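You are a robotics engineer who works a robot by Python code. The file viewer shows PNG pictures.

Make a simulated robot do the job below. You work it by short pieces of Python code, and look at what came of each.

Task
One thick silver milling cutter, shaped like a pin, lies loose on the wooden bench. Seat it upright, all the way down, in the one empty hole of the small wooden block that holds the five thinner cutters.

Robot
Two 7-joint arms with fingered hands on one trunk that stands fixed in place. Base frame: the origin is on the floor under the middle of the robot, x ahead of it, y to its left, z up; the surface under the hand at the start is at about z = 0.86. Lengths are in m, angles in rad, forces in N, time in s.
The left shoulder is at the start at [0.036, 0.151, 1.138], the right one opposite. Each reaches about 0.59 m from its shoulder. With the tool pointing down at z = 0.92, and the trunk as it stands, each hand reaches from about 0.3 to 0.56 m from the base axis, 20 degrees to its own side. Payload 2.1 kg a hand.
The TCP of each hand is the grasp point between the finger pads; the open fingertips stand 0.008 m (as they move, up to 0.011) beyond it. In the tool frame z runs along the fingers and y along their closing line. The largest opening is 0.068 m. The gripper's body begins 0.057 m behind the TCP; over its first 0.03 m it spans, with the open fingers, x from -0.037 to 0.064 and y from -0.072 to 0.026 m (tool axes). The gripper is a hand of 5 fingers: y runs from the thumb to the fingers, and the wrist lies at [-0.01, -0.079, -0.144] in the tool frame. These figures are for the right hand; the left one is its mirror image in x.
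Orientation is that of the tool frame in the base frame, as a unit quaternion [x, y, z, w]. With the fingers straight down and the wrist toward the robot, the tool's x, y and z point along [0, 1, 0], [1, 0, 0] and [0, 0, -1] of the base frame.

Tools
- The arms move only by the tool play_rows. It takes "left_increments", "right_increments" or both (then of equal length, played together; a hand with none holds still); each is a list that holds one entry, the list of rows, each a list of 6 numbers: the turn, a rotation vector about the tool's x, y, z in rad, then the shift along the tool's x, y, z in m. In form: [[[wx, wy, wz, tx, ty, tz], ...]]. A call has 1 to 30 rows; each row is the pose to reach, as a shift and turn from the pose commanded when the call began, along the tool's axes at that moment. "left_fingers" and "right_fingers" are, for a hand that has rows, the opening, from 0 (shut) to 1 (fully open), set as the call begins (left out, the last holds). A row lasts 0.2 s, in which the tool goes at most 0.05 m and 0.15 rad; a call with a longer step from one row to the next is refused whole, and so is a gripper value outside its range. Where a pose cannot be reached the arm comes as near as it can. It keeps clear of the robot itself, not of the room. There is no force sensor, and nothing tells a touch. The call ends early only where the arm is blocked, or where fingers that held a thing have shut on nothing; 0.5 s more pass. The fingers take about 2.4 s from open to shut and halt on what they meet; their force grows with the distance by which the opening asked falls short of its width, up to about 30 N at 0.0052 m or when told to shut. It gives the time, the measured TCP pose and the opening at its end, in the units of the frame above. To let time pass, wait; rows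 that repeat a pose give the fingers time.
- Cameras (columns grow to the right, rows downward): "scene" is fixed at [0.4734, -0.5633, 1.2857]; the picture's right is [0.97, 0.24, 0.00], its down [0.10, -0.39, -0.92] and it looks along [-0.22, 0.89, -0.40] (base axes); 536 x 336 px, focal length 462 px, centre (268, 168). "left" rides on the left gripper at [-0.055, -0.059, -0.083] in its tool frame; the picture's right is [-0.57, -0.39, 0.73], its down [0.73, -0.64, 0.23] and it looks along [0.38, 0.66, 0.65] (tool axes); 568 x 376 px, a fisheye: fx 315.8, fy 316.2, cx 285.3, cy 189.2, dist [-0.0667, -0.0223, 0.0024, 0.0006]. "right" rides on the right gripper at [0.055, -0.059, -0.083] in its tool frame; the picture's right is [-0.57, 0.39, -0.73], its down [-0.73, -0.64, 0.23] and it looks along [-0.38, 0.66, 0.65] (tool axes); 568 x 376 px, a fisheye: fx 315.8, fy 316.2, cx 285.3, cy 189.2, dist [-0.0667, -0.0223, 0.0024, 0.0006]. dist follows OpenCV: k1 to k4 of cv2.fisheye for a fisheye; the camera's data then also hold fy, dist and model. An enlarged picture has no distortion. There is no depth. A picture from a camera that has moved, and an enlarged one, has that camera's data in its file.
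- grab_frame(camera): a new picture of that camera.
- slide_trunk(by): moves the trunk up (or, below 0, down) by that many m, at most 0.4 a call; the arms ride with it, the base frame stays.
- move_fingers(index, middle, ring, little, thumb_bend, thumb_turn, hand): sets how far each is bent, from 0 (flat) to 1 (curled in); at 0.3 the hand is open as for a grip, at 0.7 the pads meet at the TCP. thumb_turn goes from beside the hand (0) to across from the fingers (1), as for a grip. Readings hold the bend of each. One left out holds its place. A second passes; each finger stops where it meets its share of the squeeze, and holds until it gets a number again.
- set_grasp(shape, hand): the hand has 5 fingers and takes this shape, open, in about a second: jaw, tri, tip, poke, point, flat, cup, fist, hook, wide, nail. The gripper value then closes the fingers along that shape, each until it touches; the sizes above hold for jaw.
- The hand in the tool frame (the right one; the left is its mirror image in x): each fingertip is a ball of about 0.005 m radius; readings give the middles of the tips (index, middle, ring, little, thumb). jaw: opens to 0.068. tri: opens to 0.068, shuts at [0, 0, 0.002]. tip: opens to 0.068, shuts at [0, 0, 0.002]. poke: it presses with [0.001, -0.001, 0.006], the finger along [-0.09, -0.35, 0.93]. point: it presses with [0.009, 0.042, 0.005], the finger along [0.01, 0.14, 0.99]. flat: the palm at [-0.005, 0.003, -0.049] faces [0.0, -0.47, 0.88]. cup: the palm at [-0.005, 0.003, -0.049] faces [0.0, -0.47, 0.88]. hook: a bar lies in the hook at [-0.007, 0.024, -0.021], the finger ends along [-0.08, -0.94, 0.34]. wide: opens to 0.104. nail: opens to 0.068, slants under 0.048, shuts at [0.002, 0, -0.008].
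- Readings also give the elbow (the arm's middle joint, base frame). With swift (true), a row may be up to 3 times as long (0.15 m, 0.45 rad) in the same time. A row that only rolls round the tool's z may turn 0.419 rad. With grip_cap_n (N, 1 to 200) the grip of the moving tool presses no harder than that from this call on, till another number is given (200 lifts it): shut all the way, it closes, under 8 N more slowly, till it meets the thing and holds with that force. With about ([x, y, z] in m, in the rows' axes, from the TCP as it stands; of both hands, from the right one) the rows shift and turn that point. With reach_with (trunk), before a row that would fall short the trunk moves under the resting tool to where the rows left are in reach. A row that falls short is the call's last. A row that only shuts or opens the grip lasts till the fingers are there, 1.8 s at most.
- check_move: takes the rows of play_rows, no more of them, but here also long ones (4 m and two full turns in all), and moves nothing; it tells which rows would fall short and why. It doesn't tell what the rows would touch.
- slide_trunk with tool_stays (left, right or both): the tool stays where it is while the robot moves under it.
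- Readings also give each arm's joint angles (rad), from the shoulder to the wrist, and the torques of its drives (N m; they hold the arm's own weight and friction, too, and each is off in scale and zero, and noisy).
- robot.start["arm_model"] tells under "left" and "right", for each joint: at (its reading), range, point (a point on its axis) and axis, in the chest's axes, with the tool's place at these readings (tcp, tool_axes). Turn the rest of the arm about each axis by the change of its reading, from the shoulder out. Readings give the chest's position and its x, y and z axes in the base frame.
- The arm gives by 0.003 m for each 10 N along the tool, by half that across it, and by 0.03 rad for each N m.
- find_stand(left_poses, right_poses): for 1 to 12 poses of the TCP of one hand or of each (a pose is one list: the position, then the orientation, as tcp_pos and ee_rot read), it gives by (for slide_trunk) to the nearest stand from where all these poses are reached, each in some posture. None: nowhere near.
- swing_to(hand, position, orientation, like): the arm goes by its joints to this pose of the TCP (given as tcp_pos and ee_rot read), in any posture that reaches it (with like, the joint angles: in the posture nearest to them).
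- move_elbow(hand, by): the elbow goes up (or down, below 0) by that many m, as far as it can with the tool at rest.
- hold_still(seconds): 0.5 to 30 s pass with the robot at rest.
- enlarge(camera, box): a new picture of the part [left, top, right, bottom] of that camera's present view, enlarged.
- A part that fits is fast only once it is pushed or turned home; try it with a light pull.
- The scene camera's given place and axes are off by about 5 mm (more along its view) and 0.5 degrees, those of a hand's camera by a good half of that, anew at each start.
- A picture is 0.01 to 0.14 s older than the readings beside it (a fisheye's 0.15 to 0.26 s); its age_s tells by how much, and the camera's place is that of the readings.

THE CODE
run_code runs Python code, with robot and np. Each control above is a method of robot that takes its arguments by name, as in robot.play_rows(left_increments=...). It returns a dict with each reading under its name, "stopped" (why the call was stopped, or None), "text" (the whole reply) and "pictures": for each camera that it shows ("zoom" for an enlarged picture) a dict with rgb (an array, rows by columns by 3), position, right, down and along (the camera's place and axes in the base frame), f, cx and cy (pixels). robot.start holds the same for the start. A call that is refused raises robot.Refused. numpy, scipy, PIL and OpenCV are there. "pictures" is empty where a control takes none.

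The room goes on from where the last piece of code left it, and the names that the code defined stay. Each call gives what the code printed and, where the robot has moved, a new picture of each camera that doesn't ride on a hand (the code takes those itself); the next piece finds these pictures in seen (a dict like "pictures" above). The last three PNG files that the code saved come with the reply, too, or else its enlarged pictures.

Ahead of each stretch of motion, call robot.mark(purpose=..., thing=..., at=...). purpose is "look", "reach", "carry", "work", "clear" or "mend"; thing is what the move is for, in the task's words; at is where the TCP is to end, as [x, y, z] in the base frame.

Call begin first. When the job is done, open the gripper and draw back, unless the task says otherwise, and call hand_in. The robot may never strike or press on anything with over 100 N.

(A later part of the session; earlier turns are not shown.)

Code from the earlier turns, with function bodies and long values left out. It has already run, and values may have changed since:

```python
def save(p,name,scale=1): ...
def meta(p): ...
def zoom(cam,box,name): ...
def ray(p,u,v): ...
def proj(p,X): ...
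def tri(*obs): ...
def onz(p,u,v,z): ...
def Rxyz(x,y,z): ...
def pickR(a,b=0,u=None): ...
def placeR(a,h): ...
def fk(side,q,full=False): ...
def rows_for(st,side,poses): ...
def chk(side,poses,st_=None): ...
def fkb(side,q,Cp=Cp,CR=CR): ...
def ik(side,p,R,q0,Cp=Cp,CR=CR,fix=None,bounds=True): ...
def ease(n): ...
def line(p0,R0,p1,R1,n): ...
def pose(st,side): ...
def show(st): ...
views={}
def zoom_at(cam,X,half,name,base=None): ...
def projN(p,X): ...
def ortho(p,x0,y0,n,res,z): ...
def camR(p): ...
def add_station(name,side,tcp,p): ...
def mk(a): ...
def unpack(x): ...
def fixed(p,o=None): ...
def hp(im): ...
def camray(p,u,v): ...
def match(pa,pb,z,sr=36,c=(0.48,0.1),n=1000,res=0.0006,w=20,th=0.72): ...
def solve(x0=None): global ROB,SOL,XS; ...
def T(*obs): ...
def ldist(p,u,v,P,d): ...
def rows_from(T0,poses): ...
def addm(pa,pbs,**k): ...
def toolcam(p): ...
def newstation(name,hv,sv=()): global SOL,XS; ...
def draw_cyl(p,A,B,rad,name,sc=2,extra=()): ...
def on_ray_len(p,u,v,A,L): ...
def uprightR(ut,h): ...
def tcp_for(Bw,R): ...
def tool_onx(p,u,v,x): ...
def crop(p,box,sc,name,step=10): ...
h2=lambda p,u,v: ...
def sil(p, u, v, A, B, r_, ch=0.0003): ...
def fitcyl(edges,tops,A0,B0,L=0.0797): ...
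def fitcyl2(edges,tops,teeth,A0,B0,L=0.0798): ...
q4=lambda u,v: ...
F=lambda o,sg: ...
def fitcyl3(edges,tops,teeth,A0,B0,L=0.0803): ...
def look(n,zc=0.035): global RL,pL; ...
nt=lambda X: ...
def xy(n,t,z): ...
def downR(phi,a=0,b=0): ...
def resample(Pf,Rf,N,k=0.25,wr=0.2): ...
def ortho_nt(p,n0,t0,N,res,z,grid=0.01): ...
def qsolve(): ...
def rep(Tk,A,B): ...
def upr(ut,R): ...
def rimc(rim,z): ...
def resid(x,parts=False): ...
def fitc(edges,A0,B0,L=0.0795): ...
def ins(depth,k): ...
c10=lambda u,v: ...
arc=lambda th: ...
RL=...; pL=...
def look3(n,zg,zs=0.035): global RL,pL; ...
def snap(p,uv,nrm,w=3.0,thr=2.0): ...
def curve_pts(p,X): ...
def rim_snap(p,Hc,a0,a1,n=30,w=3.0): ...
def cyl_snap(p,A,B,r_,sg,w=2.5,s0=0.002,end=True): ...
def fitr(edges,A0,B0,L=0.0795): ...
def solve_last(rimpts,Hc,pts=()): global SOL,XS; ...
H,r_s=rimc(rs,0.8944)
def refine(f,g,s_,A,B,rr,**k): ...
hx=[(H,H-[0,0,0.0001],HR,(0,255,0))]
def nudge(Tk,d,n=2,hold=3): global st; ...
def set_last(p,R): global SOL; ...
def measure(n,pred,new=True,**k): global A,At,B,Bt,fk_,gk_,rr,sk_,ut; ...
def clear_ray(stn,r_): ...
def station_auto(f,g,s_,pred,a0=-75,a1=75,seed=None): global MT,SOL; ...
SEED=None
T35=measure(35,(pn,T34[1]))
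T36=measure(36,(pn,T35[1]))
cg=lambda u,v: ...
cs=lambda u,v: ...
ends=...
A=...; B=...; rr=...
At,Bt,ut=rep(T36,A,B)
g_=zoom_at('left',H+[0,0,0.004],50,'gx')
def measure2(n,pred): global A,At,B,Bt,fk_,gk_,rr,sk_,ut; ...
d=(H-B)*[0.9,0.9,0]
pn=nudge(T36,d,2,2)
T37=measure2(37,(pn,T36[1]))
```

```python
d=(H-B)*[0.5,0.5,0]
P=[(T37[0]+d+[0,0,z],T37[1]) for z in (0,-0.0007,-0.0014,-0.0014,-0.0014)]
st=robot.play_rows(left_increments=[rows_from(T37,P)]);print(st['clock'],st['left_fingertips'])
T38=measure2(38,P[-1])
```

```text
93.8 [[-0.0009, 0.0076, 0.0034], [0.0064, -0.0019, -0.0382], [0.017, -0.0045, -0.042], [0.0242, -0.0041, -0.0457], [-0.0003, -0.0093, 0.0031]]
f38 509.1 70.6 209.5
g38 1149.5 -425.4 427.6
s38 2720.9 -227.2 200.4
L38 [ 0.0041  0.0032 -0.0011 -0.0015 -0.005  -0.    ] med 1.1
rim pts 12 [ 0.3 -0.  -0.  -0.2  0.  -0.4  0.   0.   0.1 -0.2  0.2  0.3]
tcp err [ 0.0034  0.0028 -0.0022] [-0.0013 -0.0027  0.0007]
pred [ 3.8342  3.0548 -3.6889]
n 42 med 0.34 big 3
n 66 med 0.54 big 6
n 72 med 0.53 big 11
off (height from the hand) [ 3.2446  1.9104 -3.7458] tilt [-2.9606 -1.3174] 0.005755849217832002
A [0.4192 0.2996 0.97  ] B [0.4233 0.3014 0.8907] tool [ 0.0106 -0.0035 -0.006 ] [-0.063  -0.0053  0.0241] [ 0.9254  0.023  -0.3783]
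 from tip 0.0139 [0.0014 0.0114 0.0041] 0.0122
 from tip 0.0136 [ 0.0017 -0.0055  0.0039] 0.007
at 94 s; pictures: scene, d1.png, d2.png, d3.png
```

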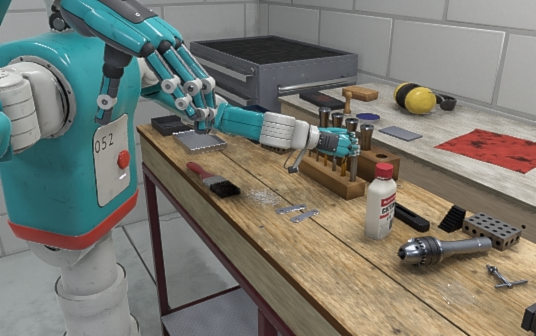

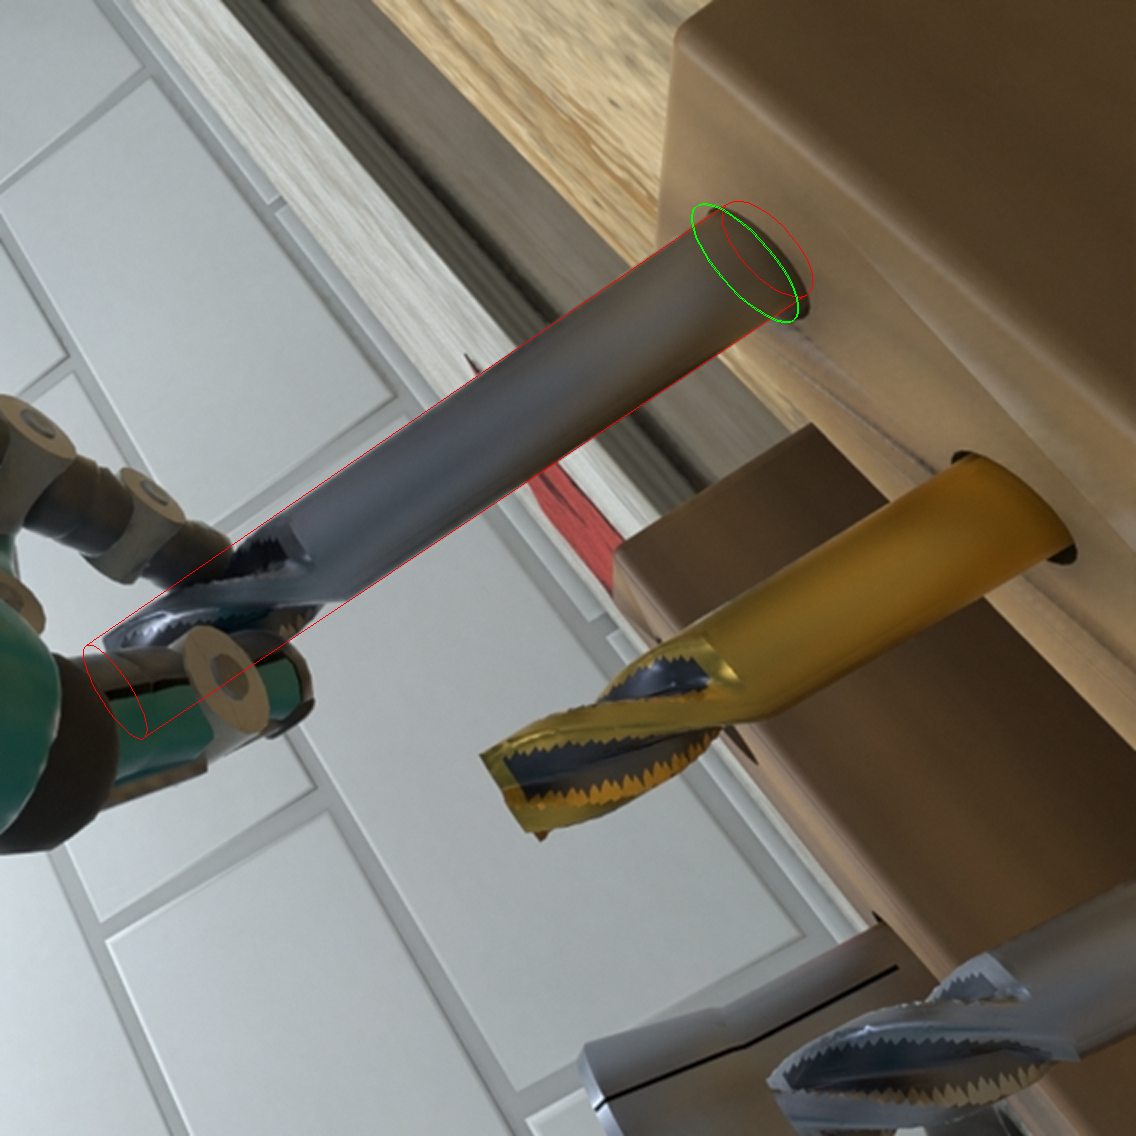

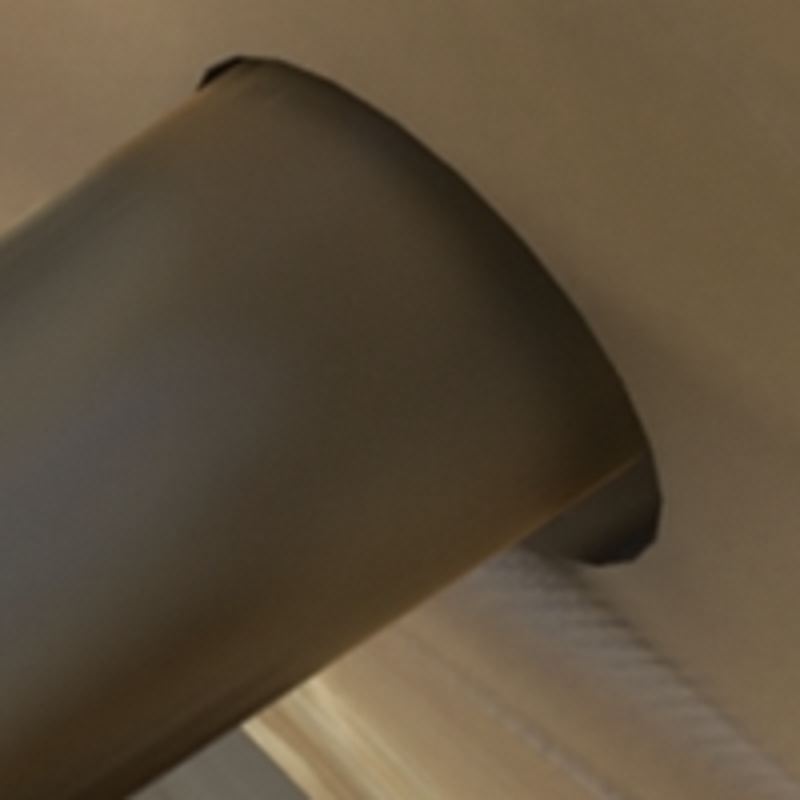

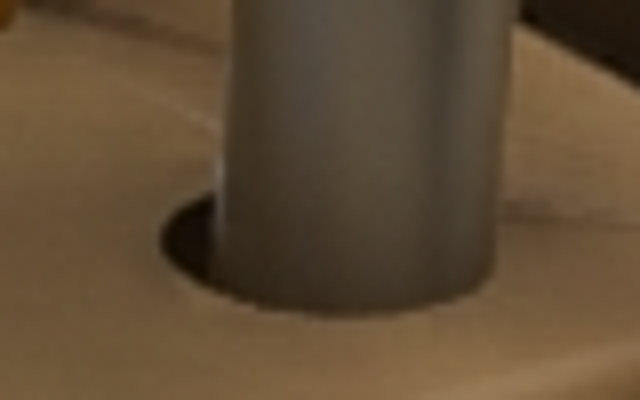

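```python
At,Bt=np.array([0.0125,-0.0003,-0.0005]),np.array([-0.0625,-0.0054,0.0253])
def remeasure(pred,seed):
    global A,B,rr,At,Bt,ut,SEED
    f,g,s_=fk_,gk_,sk_;SEED=seed
    Tk=station_auto(f,g,s_,pred);SEED=None;print('tcp',Tk[0],'err',Tk[0]-pred[0],(Tk[1]*pred[1].inv()).as_rotvec())
    A,B=Tk[0]+Tk[1].apply(At),Tk[0]+Tk[1].apply(Bt);Bp=B.copy();print('pred',(B-H)*1e3);rr=0.0059
    for w in (10,6,2.5,2.5):
        A,B,rr=fitr(cyl_snap(f,A,B,rr,0.00015,w,0.008,False)+cyl_snap(g,A,B,rr,0.0001,w*1.5,0.008,False)+cyl_snap(s_,A,B,rr,0.00015,w,0.008,False),A,B)
        u=(A-B)/np.linalg.norm(A-B);sh=u*((Bp-B)@u);A=A+sh;B=B+sh
    print('off (height from the hand)',(B-H)*1e3,'tilt',np.degrees(u)[:2],rr);At,Bt,ut=rep(Tk,A,B)
    draw_cyl(fixed(f),A,B,rr,'d1.png',2,hx);return Tk
T38=remeasure(P[-1],[cg(*q) for q in [(198,88),(238,55),(290,62),(400,123),(500,215),(580,315),(640,425),(662,500),(650,548),(600,566)]])
```

```text
L38 [ 0.0007  0.0002  0.0014  0.0003 -0.0005 -0.    ] med 0.14
rim pts 24 [ 0. -0.  0.  0. -0.  0. -0.  0. -0.  0. -0. -0. -0. -0.  0. -0.  0. -0.  0.  0.  0.  0. -0.  0.]
tcp [0.4204 0.2962 0.9608] err [-0.     -0.0003  0.0003] [0.0005 0.0018 0.0007]
pred [ 0.1121  0.1633 -1.1691]
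n 79 med 0.37 big 3
n 79 med 0.45 big 3
n 77 med 0.39 big 1
n 77 med 0.41 big 1
off (height from the hand) [ 1.3744  0.0101 -1.1658] tilt [-0.1468  0.0307] 0.005916397584379701
A [0.4212 0.2996 0.9727] B [0.4214 0.2995 0.8932] tool [ 0.0124 -0.0004 -0.0009] [-0.0624 -0.0042  0.0258] [ 0.9406  0.0481 -0.3361]
 from tip 0.0136 [-0.0005  0.0087 -0.0003] 0.0087
 from tip 0.0137 [ 0.0002 -0.0082 -0.0006] 0.0082
at 94 s; pictures: d1.png
```

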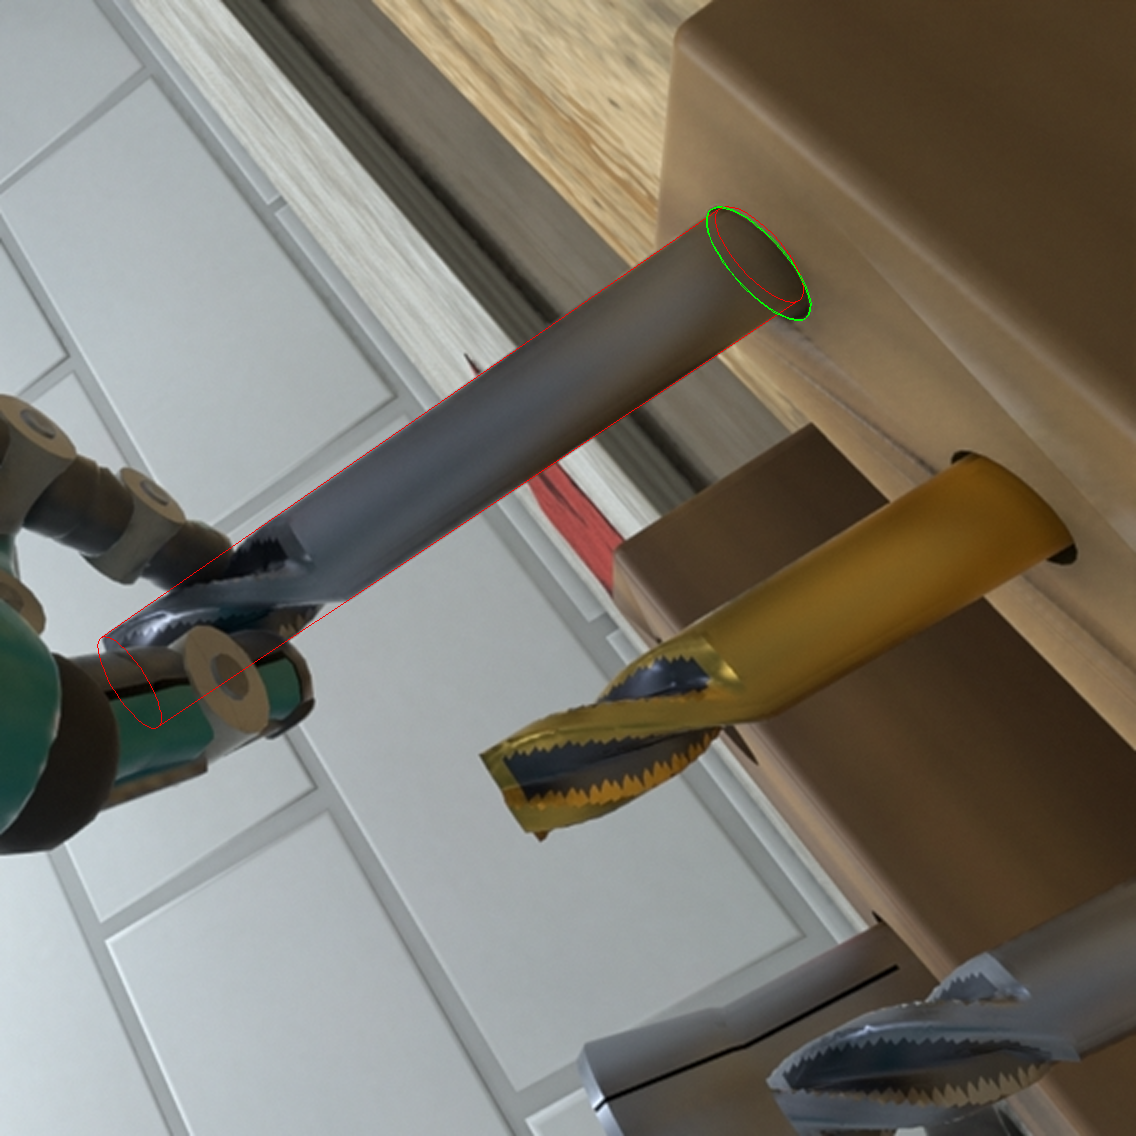

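```python
robot.mark(purpose='work',thing='thick silver milling cutter',at=[float(v) for v in T38[0]-[0,0,0.025]])
def inhand(n):
    global pL,RL
    pL,RL=pose(st,'left')
    p=robot.enlarge(camera='left',box=[270,170,410,310])['pictures']['zoom'];views['i%d'%n]=p;draw_cyl(toolcam(p),At,Bt,rr,'i%d.png'%n,1);return p
i38=inhand(38)
Tc=(nudge(T38,[0,0,-0.003],2,1),T38[1]);print(st['left_tcp_pos'])
i39=inhand(39);s39=zoom_at('scene',H+[0.008,0,0.035],45,'s39');save(s39,'s39.png',2)
```

```text
None 94.6 [[-0.0009, 0.0076, 0.0034], [-0.0003, -0.0093, 0.0031]]
[0.4209, 0.2974, 0.9567]
s39 2720.9 -227.2 200.4
at 95 s; pictures: scene, i38.png, i39.png, s39.png
```

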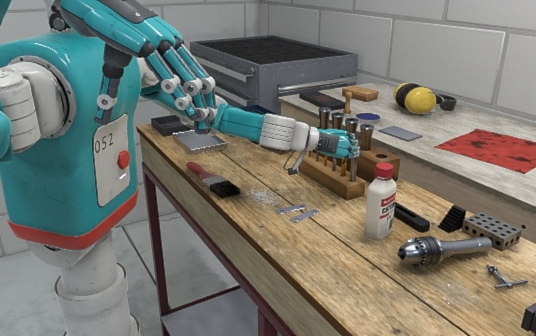

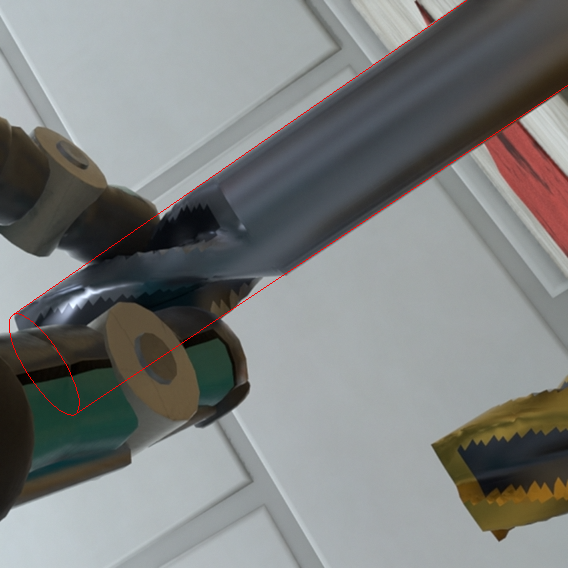

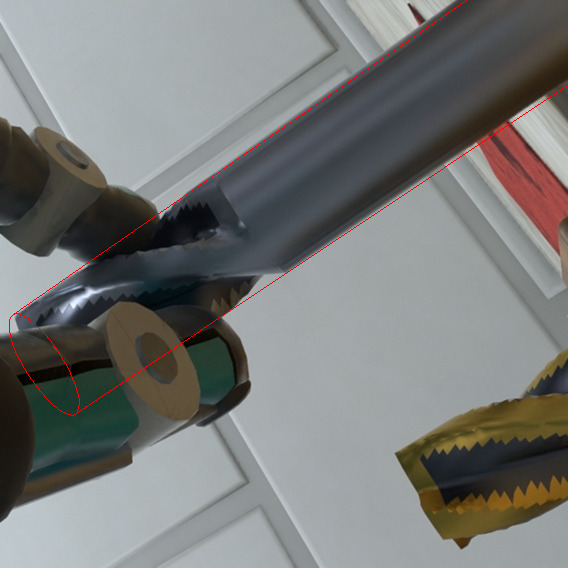

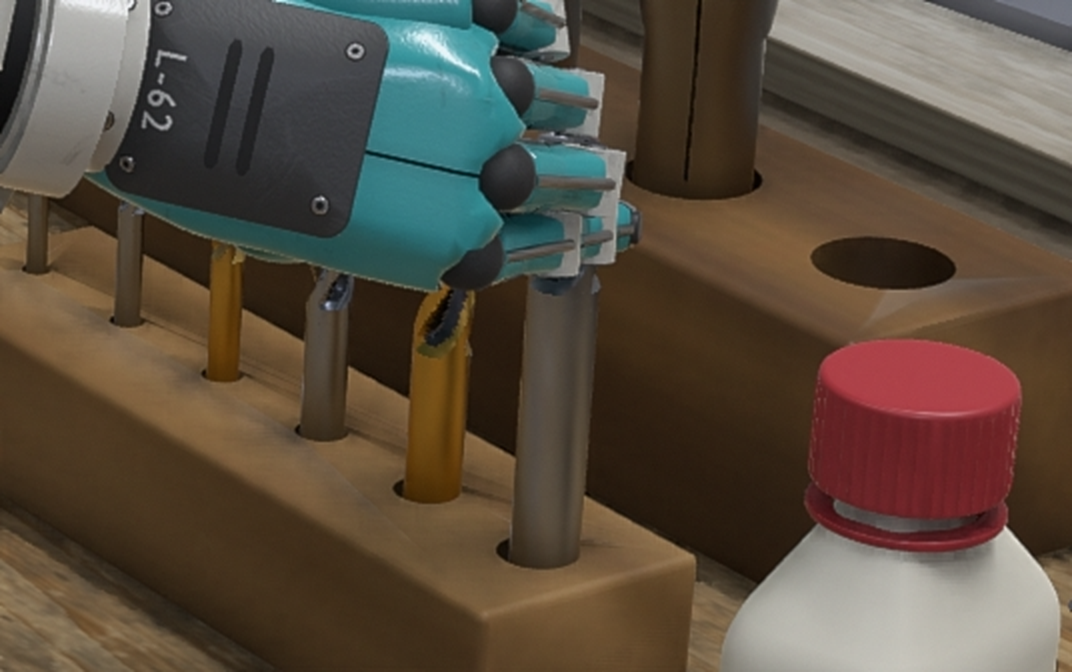

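```python
Tc=(nudge(Tc,[-0.0004,0,-0.015],5,1),Tc[1]);print(st['left_tcp_pos'],Tc[0],st['left_joint torques'])
i40=inhand(40);s40=zoom_at('scene',H+[0.008,0,0.035],45,'s40');save(s40,'s40.png',2)
```

```text
None 96.0 [[-0.0009, 0.0076, 0.0034], [-0.0003, -0.0093, 0.0031]]
[0.4195, 0.2972, 0.942] [0.42   0.2962 0.9428] [3.79, 2.98, 2.06, 1.34, -0.36, 0.05, -0.07]
s40 2720.9 -227.2 200.4
at 96 s; pictures: scene, i40.png, s40.png
```

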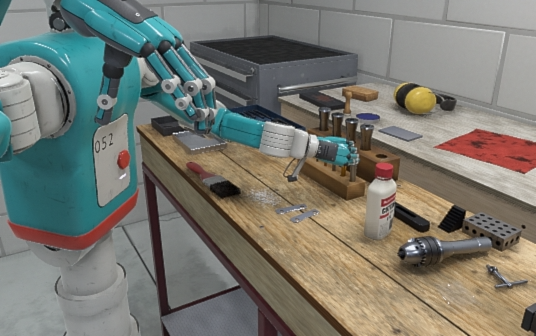

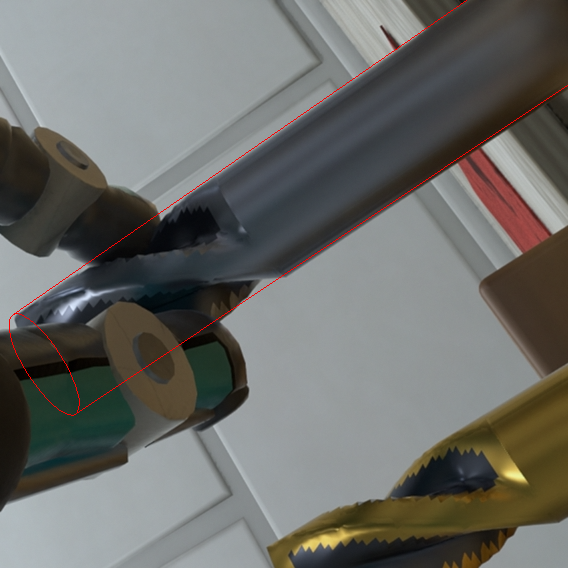

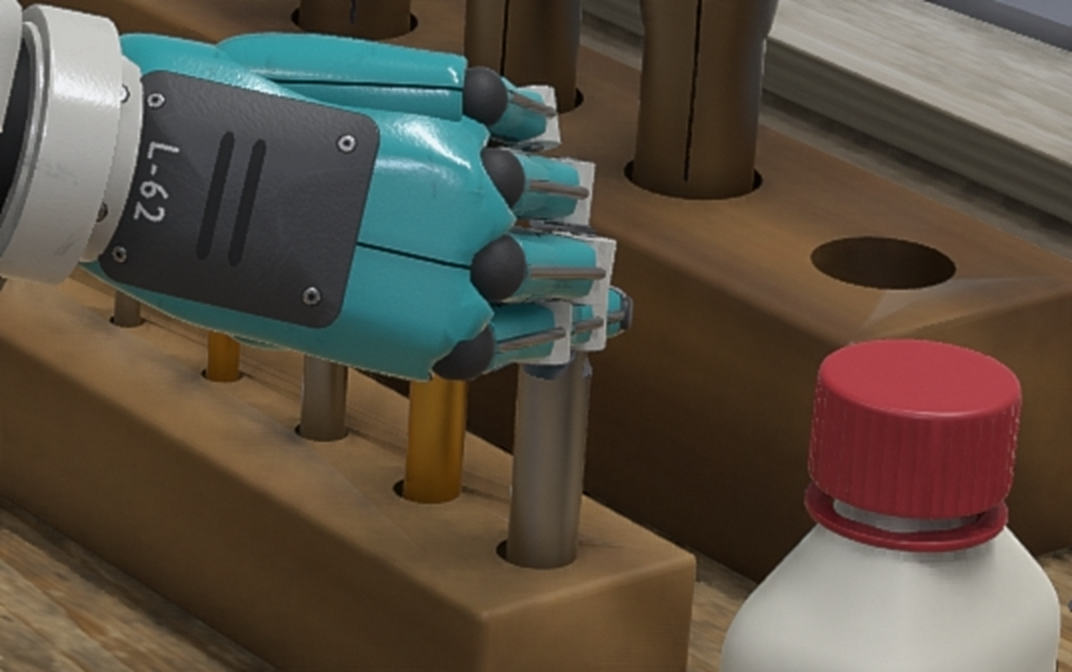

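```python
show(st); print(Tc)
inhand(900)
p=zoom_at('scene',np.array([0.42,0.2995,0.92]),45,'sc900.png')
```

```text
stopped None t 96.0
left_tcp_pos [0.4195, 0.2972, 0.942]
left_ee_rot [0.703, 0.415, 0.513, -0.265]
left_width 0.0
left_bend [0.63, 1.0, 1.0, 1.0, 0.7, 1.0]
left_fingertips [[-0.0009, 0.0076, 0.0034], [0.0064, -0.0019, -0.0382], [0.017, -0.0045, -0.042], [0.0242, -0.0041, -0.0457], [-0.0003, -0.0093, 0.0031]]
left_joint angles [0.321, 0.894, -0.489, 1.876, -0.332, -0.922, 0.003]
left_joint torques [3.79, 2.98, 2.06, 1.34, -0.36, 0.05, -0.07]
left_elbow [0.0943, 0.3143, 1.0023]
right_tcp_pos [0.3099, -0.2733, 1.1907]
chest position [0.0209, 0.0003, 1.1387]
chest axes [[0.9972, 0.0, -0.075], [0.0, 1.0, 0.0002], [0.075, -0.0002, 0.9972]]
trunk travel left (down, up) [-0.379, 0.525]
(array([0.42  , 0.2962, 0.9428]), Rotation.from_matrix(array([[ 0.1331,  0.8544,  0.5023],
                            [ 0.3118, -0.5172,  0.797 ],
                            [ 0.9408,  0.0505, -0.3353]])))
sc900.png 2720.9 -197.7 176.8
at 96 s; pictures: i900.png, sc900.png.png
```

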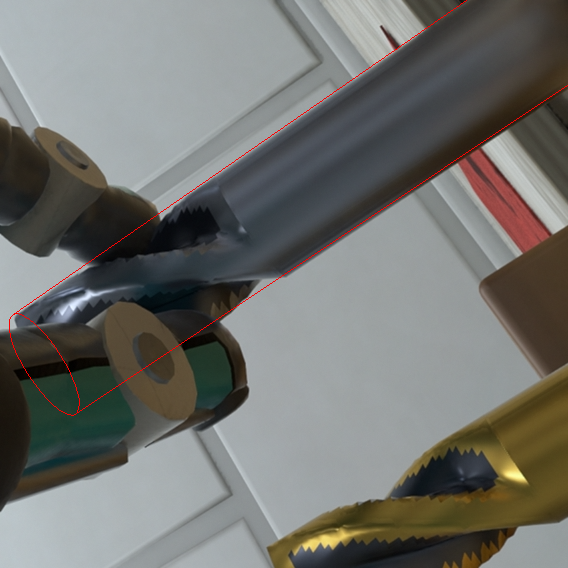

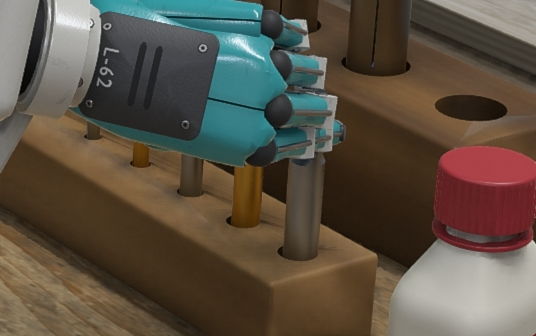

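```python
robot.mark(purpose='work',thing='thick silver milling cutter',at=(Tc[0]+[0,0,-0.004]).tolist())
Tc=(nudge(Tc,[0,0,-0.004],3,1),Tc[1]); show(st)
inhand(901)
p=zoom_at('scene',np.array([0.42,0.2995,0.92]),45,'sc901')
```

```text
None 96.9 [[-0.0009, 0.0076, 0.0034], [-0.0003, -0.0093, 0.0031]]
stopped None t 96.9
left_tcp_pos [0.4206, 0.2981, 0.9396]
left_ee_rot [0.703, 0.415, 0.513, -0.265]
left_width 0.0
left_bend [0.63, 1.0, 1.0, 1.0, 0.7, 1.0]
left_fingertips [[-0.0009, 0.0076, 0.0034], [0.0064, -0.0019, -0.0382], [0.017, -0.0045, -0.042], [0.0242, -0.0041, -0.0457], [-0.0003, -0.0093, 0.0031]]
left_joint angles [0.318, 0.887, -0.49, 1.859, -0.346, -0.908, 0.01]
left_joint torques [3.28, 2.92, 2.1, 1.3, -0.33, 0.11, -0.03]
left_elbow [0.0943, 0.3113, 1.0042]
right_tcp_pos [0.3099, -0.2733, 1.1907]
chest position [0.0209, 0.0003, 1.1387]
chest axes [[0.9972, 0.0, -0.075], [0.0, 1.0, 0.0002], [0.075, -0.0002, 0.9972]]
trunk travel left (down, up) [-0.379, 0.525]
sc901 2720.9 -197.7 176.8
at 97 s; pictures: scene, i901.png, sc901.png
```

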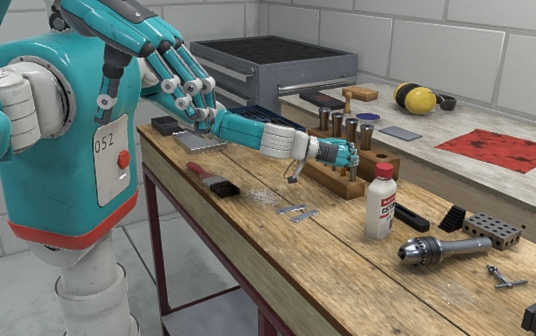

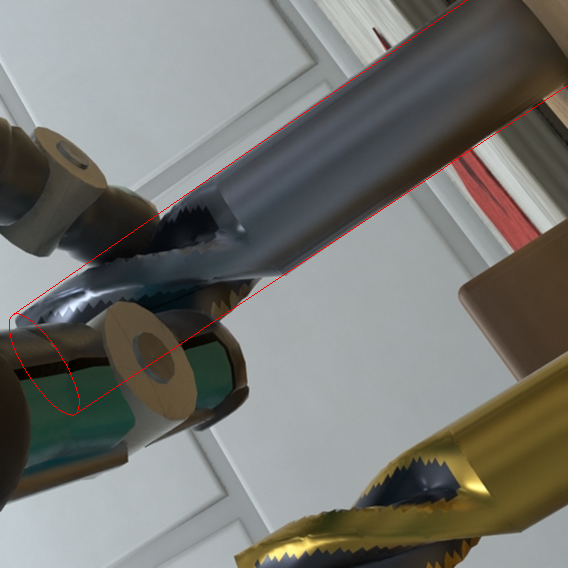

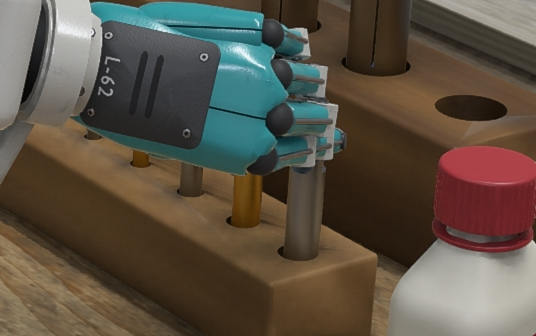

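```python
d=np.array([-0.0006,-0.0005,-0.003])
robot.mark(purpose='work',thing='thick silver milling cutter',at=(Tc[0]+d).tolist())
Tc=(nudge(Tc,d,3,1),Tc[1]); show(st)
inhand(902)
p=zoom_at('scene',np.array([0.42,0.2995,0.92]),45,'sc902')
```

```text
None 97.9 [[-0.0009, 0.0076, 0.0034], [0.0006, -0.0103, 0.0029]]
stopped None t 97.9
left_tcp_pos [0.42, 0.2967, 0.9375]
left_ee_rot [0.703, 0.415, 0.513, -0.265]
left_width 0.0
left_bend [0.63, 1.0, 1.0, 1.0, 0.7, 1.0]
left_fingertips [[-0.0009, 0.0076, 0.0034], [0.0064, -0.0019, -0.0382], [0.017, -0.0045, -0.042], [0.0242, -0.0041, -0.0457], [0.0006, -0.0103, 0.0029]]
left_joint angles [0.311, 0.88, -0.49, 1.859, -0.358, -0.908, 0.016]
left_joint torques [3.84, 2.85, 1.96, 1.21, -0.29, 0.02, -0.05]
left_elbow [0.0926, 0.3133, 0.9972]
right_tcp_pos [0.3099, -0.2733, 1.1907]
chest position [0.0208, 0.0003, 1.1387]
chest axes [[0.9972, 0.0, -0.075], [0.0, 1.0, 0.0002], [0.075, -0.0002, 0.9972]]
trunk travel left (down, up) [-0.379, 0.525]
sc902 2720.9 -197.7 176.8
at 98 s; pictures: scene, i902.png, sc902.png
```

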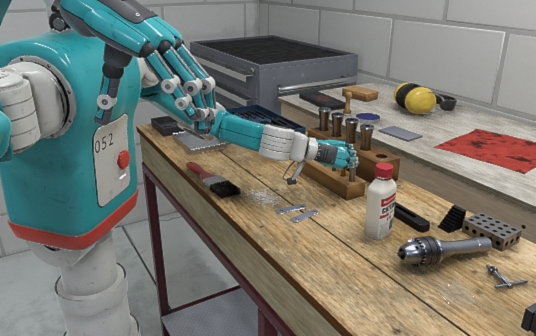

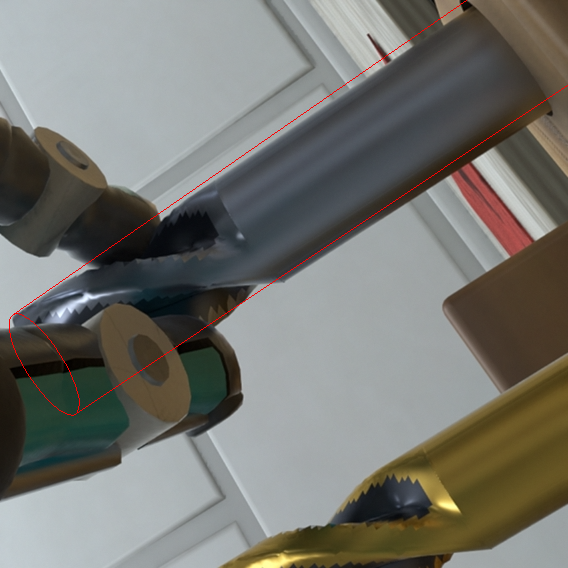

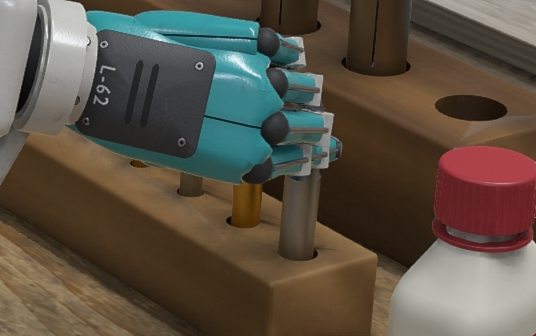

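```python
d=np.array([0.0002,0.0002,-0.0015])
robot.mark(purpose='work',thing='thick silver milling cutter',at=(Tc[0]+d).tolist())
Tc=(nudge(Tc,d,2,1),Tc[1]); show(st)
inhand(903)
p=zoom_at('scene',np.array([0.42,0.2995,0.92]),45,'sc903')
```

```text
None 98.7 [[-0.0003, 0.0074, 0.0043], [0.0006, -0.0103, 0.0029]]
stopped None t 98.7
left_tcp_pos [0.4183, 0.2959, 0.9354]
left_ee_rot [0.703, 0.415, 0.513, -0.265]
left_width 0.0
left_bend [0.63, 1.0, 1.0, 1.0, 0.7, 1.0]
left_fingertips [[-0.0003, 0.0074, 0.0043], [0.0064, -0.0019, -0.0382], [0.017, -0.0045, -0.042], [0.0242, -0.0041, -0.0457], [0.0006, -0.0103, 0.0029]]
left_joint angles [0.309, 0.876, -0.492, 1.857, -0.363, -0.908, 0.017]
left_joint torques [3.19, 2.6, 1.41, 0.73, 0.11, 0.07, -0.01]
left_elbow [0.0955, 0.3112, 0.9989]
right_tcp_pos [0.3097, -0.2736, 1.1907]
chest position [0.0201, -0.0006, 1.1402]
chest axes [[0.9972, 0.0, -0.0747], [0.0, 1.0, 0.0004], [0.0747, -0.0004, 0.9972]]
trunk travel left (down, up) [-0.379, 0.525]
sc903 2720.9 -197.7 176.8
at 99 s; pictures: scene, i903.png, sc903.png
```

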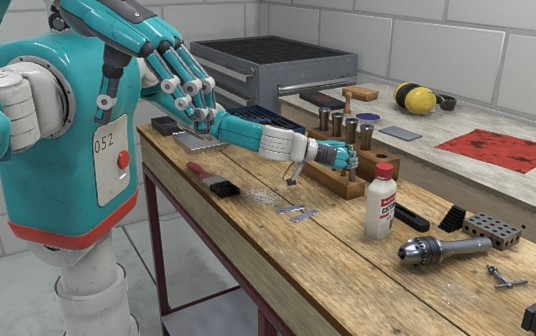

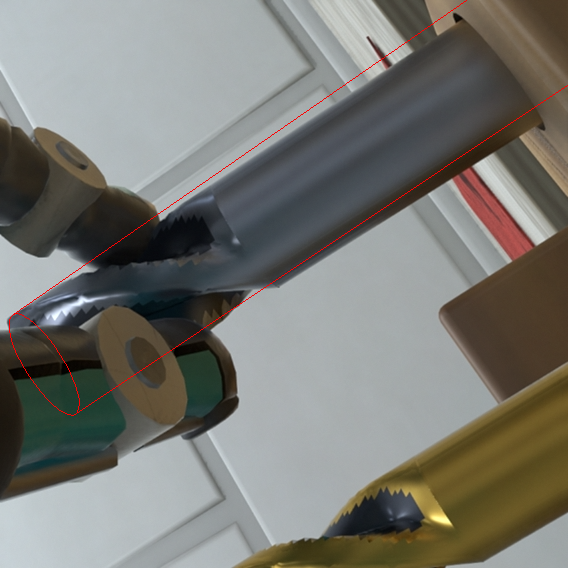

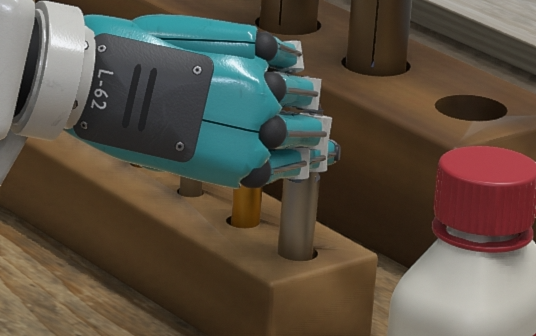

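```python
back=np.array([-0.533,-0.846,0])
Pend=Tc[0]+back*0.085+np.array([0,0,0.085])
robot.mark(purpose='clear',thing='thick silver milling cutter',at=Pend.tolist())
st=robot.play_rows(left_increments=[[[0,0,0,0,0,0]]],left_fingers=0.28); show(st)
inhand(904)
p=zoom_at('scene',np.array([0.42,0.2995,0.92]),45,'sc904')
save(robot.grab_frame(camera='left')['pictures']['left'],'l904.png')
```

```text
stopped None t 100.2
left_tcp_pos [0.4185, 0.2961, 0.9349]
left_ee_rot [0.703, 0.415, 0.513, -0.265]
left_width 0.0196
left_bend [0.58, 0.93, 0.96, 0.97, 0.58, 1.0]
left_fingertips [[0.0002, 0.0139, 0.0021], [0.0065, -0.0034, -0.0305], [0.0172, -0.005, -0.0374], [0.0247, -0.0053, -0.0409], [0.0004, -0.015, 0.002]]
left_joint angles [0.309, 0.876, -0.492, 1.855, -0.363, -0.906, 0.017]
left_joint torques [3.38, 3.04, 1.93, 1.26, -0.22, 0.04, -0.04]
left_elbow [0.0955, 0.3112, 0.9989]
right_tcp_pos [0.3099, -0.2734, 1.1907]
chest position [0.0204, -0.0004, 1.1402]
chest axes [[0.9972, 0.0, -0.0749], [0.0, 1.0, 0.0003], [0.0749, -0.0003, 0.9972]]
trunk travel left (down, up) [-0.379, 0.525]
sc904 2720.9 -197.7 176.8
at 100 s; pictures: scene, i904.png, sc904.png, l904.png
```

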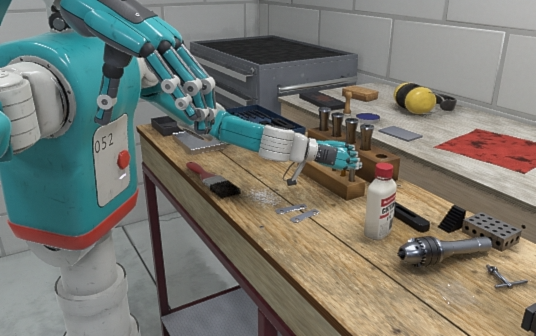

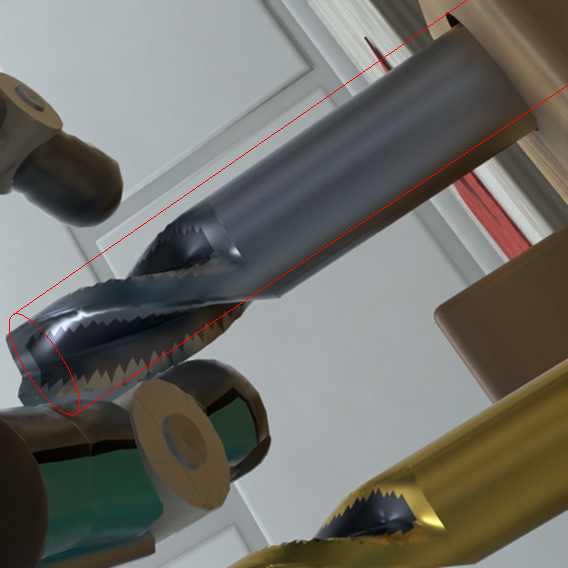

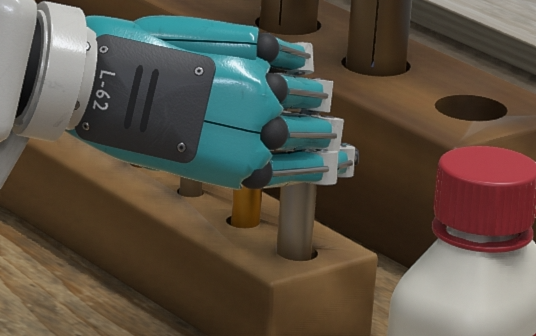

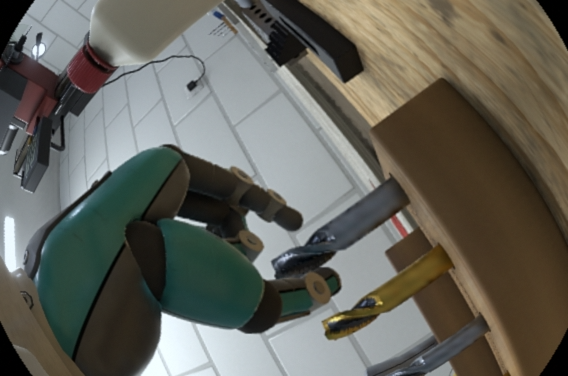

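```python
up=np.array([0,0,1.])
P=[(Tc[0]+back*b+up*u,Tc[1]) for b,u in [(0.004,0.002),(0.013,0.008),(0.026,0.019),(0.038,0.032)]]
r1=rows_from(Tc,P)
T1=P[-1]
P2=line(T1[0],T1[1],Pend,T1[1],5)
print(robot.check_move(left_increments=[rows_from(Tc,P+P2)])['text'][:400])
st=robot.play_rows(left_increments=[r1]); print(st['stopped'])
if st['stopped'] is None:
    st=robot.play_rows(left_increments=[rows_from(T1,P2)],left_fingers=1.0)
    Tc=P2[-1]
show(st)
p=zoom_at('scene',np.array([0.40,0.32,0.92]),55,'sc905')
save(robot.grab_frame(camera='left')['pictures']['left'],'l905.png')
```

```text
every row is in reach
left fingertips at the last pose, as now bent (base frame): [[0.387, 0.22, 1.019], [0.356, 0.203, 1.035], [0.353, 0.203, 1.048], [0.352, 0.202, 1.056], [0.362, 0.234, 1.018]]
None
stopped None t 102.9
left_tcp_pos [0.3742, 0.2256, 1.0195]
left_ee_rot [0.704, 0.413, 0.513, -0.266]
left_width 0.0643
left_bend [0.31, 0.93, 0.95, 0.97, 0.34, 0.98]
left_fingertips [[0.0008, 0.0382, 0.0019], [0.0065, -0.0034, -0.0305], [0.0172, -0.005, -0.0374], [0.0247, -0.0053, -0.0409], [0.0, -0.0386, 0.0013]]
left_joint angles [0.431, 0.819, -0.515, 2.368, -0.236, -1.475, -0.239]
left_joint torques [3.67, 1.75, 1.58, 1.22, -0.25, 0.07, -0.06]
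left_elbow [0.1123, 0.3016, 0.9984]
right_tcp_pos [0.3099, -0.2737, 1.1906]
chest position [0.0204, -0.0008, 1.1402]
chest axes [[0.9972, 0.0001, -0.0749], [0.0, 1.0, 0.0006], [0.0749, -0.0006, 0.9972]]
trunk travel left (down, up) [-0.379, 0.525]
sc905 2247.7 -72.9 199.7
at 103 s; pictures: scene, sc905.png, l905.png
```

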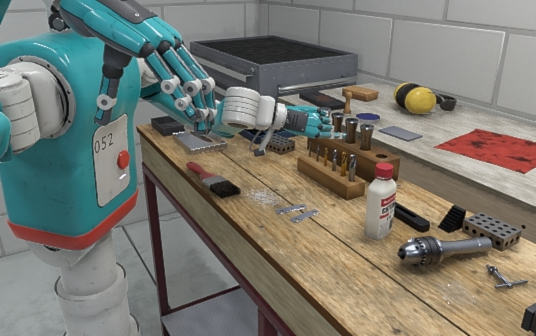

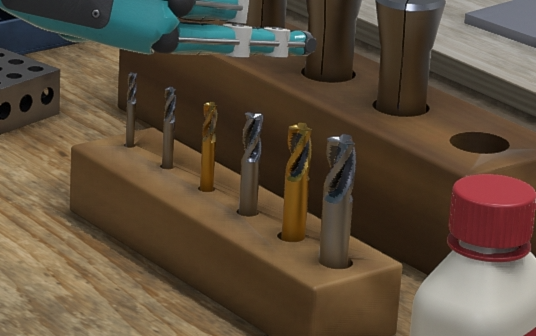

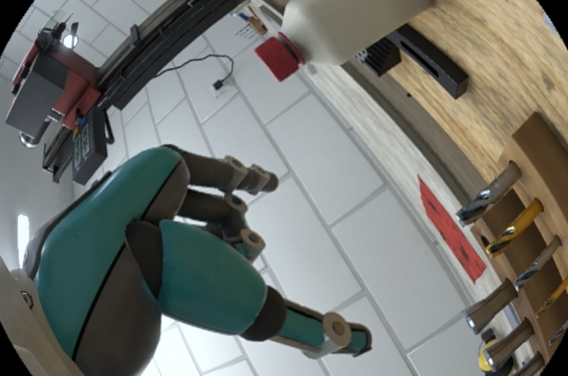

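```python
p=zoom_at('scene',np.array([0.405,0.315,0.915]),44,'sc906');p['st']='S';q=fixed(p)
from PIL import Image,ImageDraw
im=Image.fromarray(p['rgb']).resize((536*2,336*2),Image.LANCZOS);dr=ImageDraw.Draw(im)
Hh=np.array([0.4201,0.2995,0.8944])
for h,c in [(0,'lime'),(0.050,'yellow'),(0.055,'red'),(0.060,'cyan')]:
    pts=[tuple(2*np.array(proj(q,Hh+[0.0065*np.cos(a),0.0065*np.sin(a),h]))) for a in np.linspace(0,2*np.pi,30)]
    dr.line(pts,fill=c)
im.save('chk.png')
p2=robot.enlarge(camera='left',box=[430,130,568,290])['pictures']['zoom'];save(p2,'l906.png')
```

```text
sc906 2769.5 -164.0 186.0
at 103 s; pictures: sc906.png, chk.png, l906.png
```

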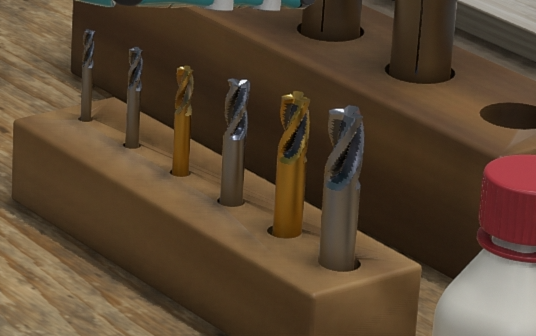

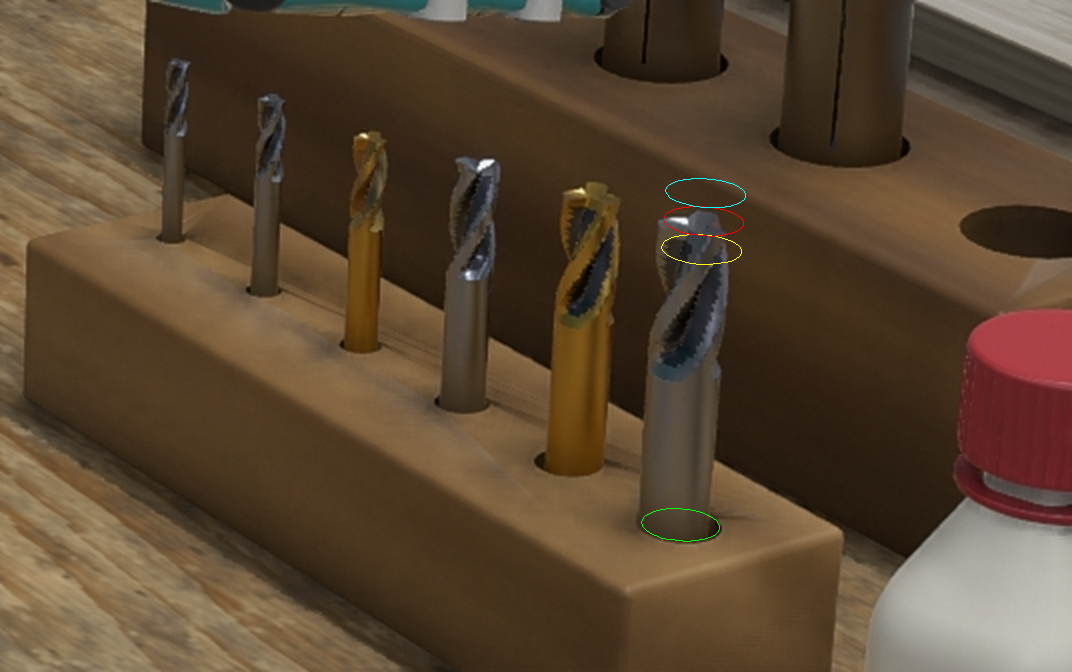

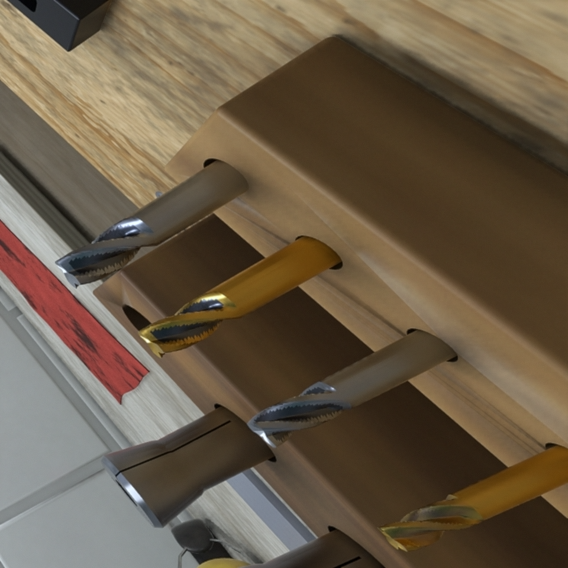

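Request:
hand_in()

```text
Handed in.
```

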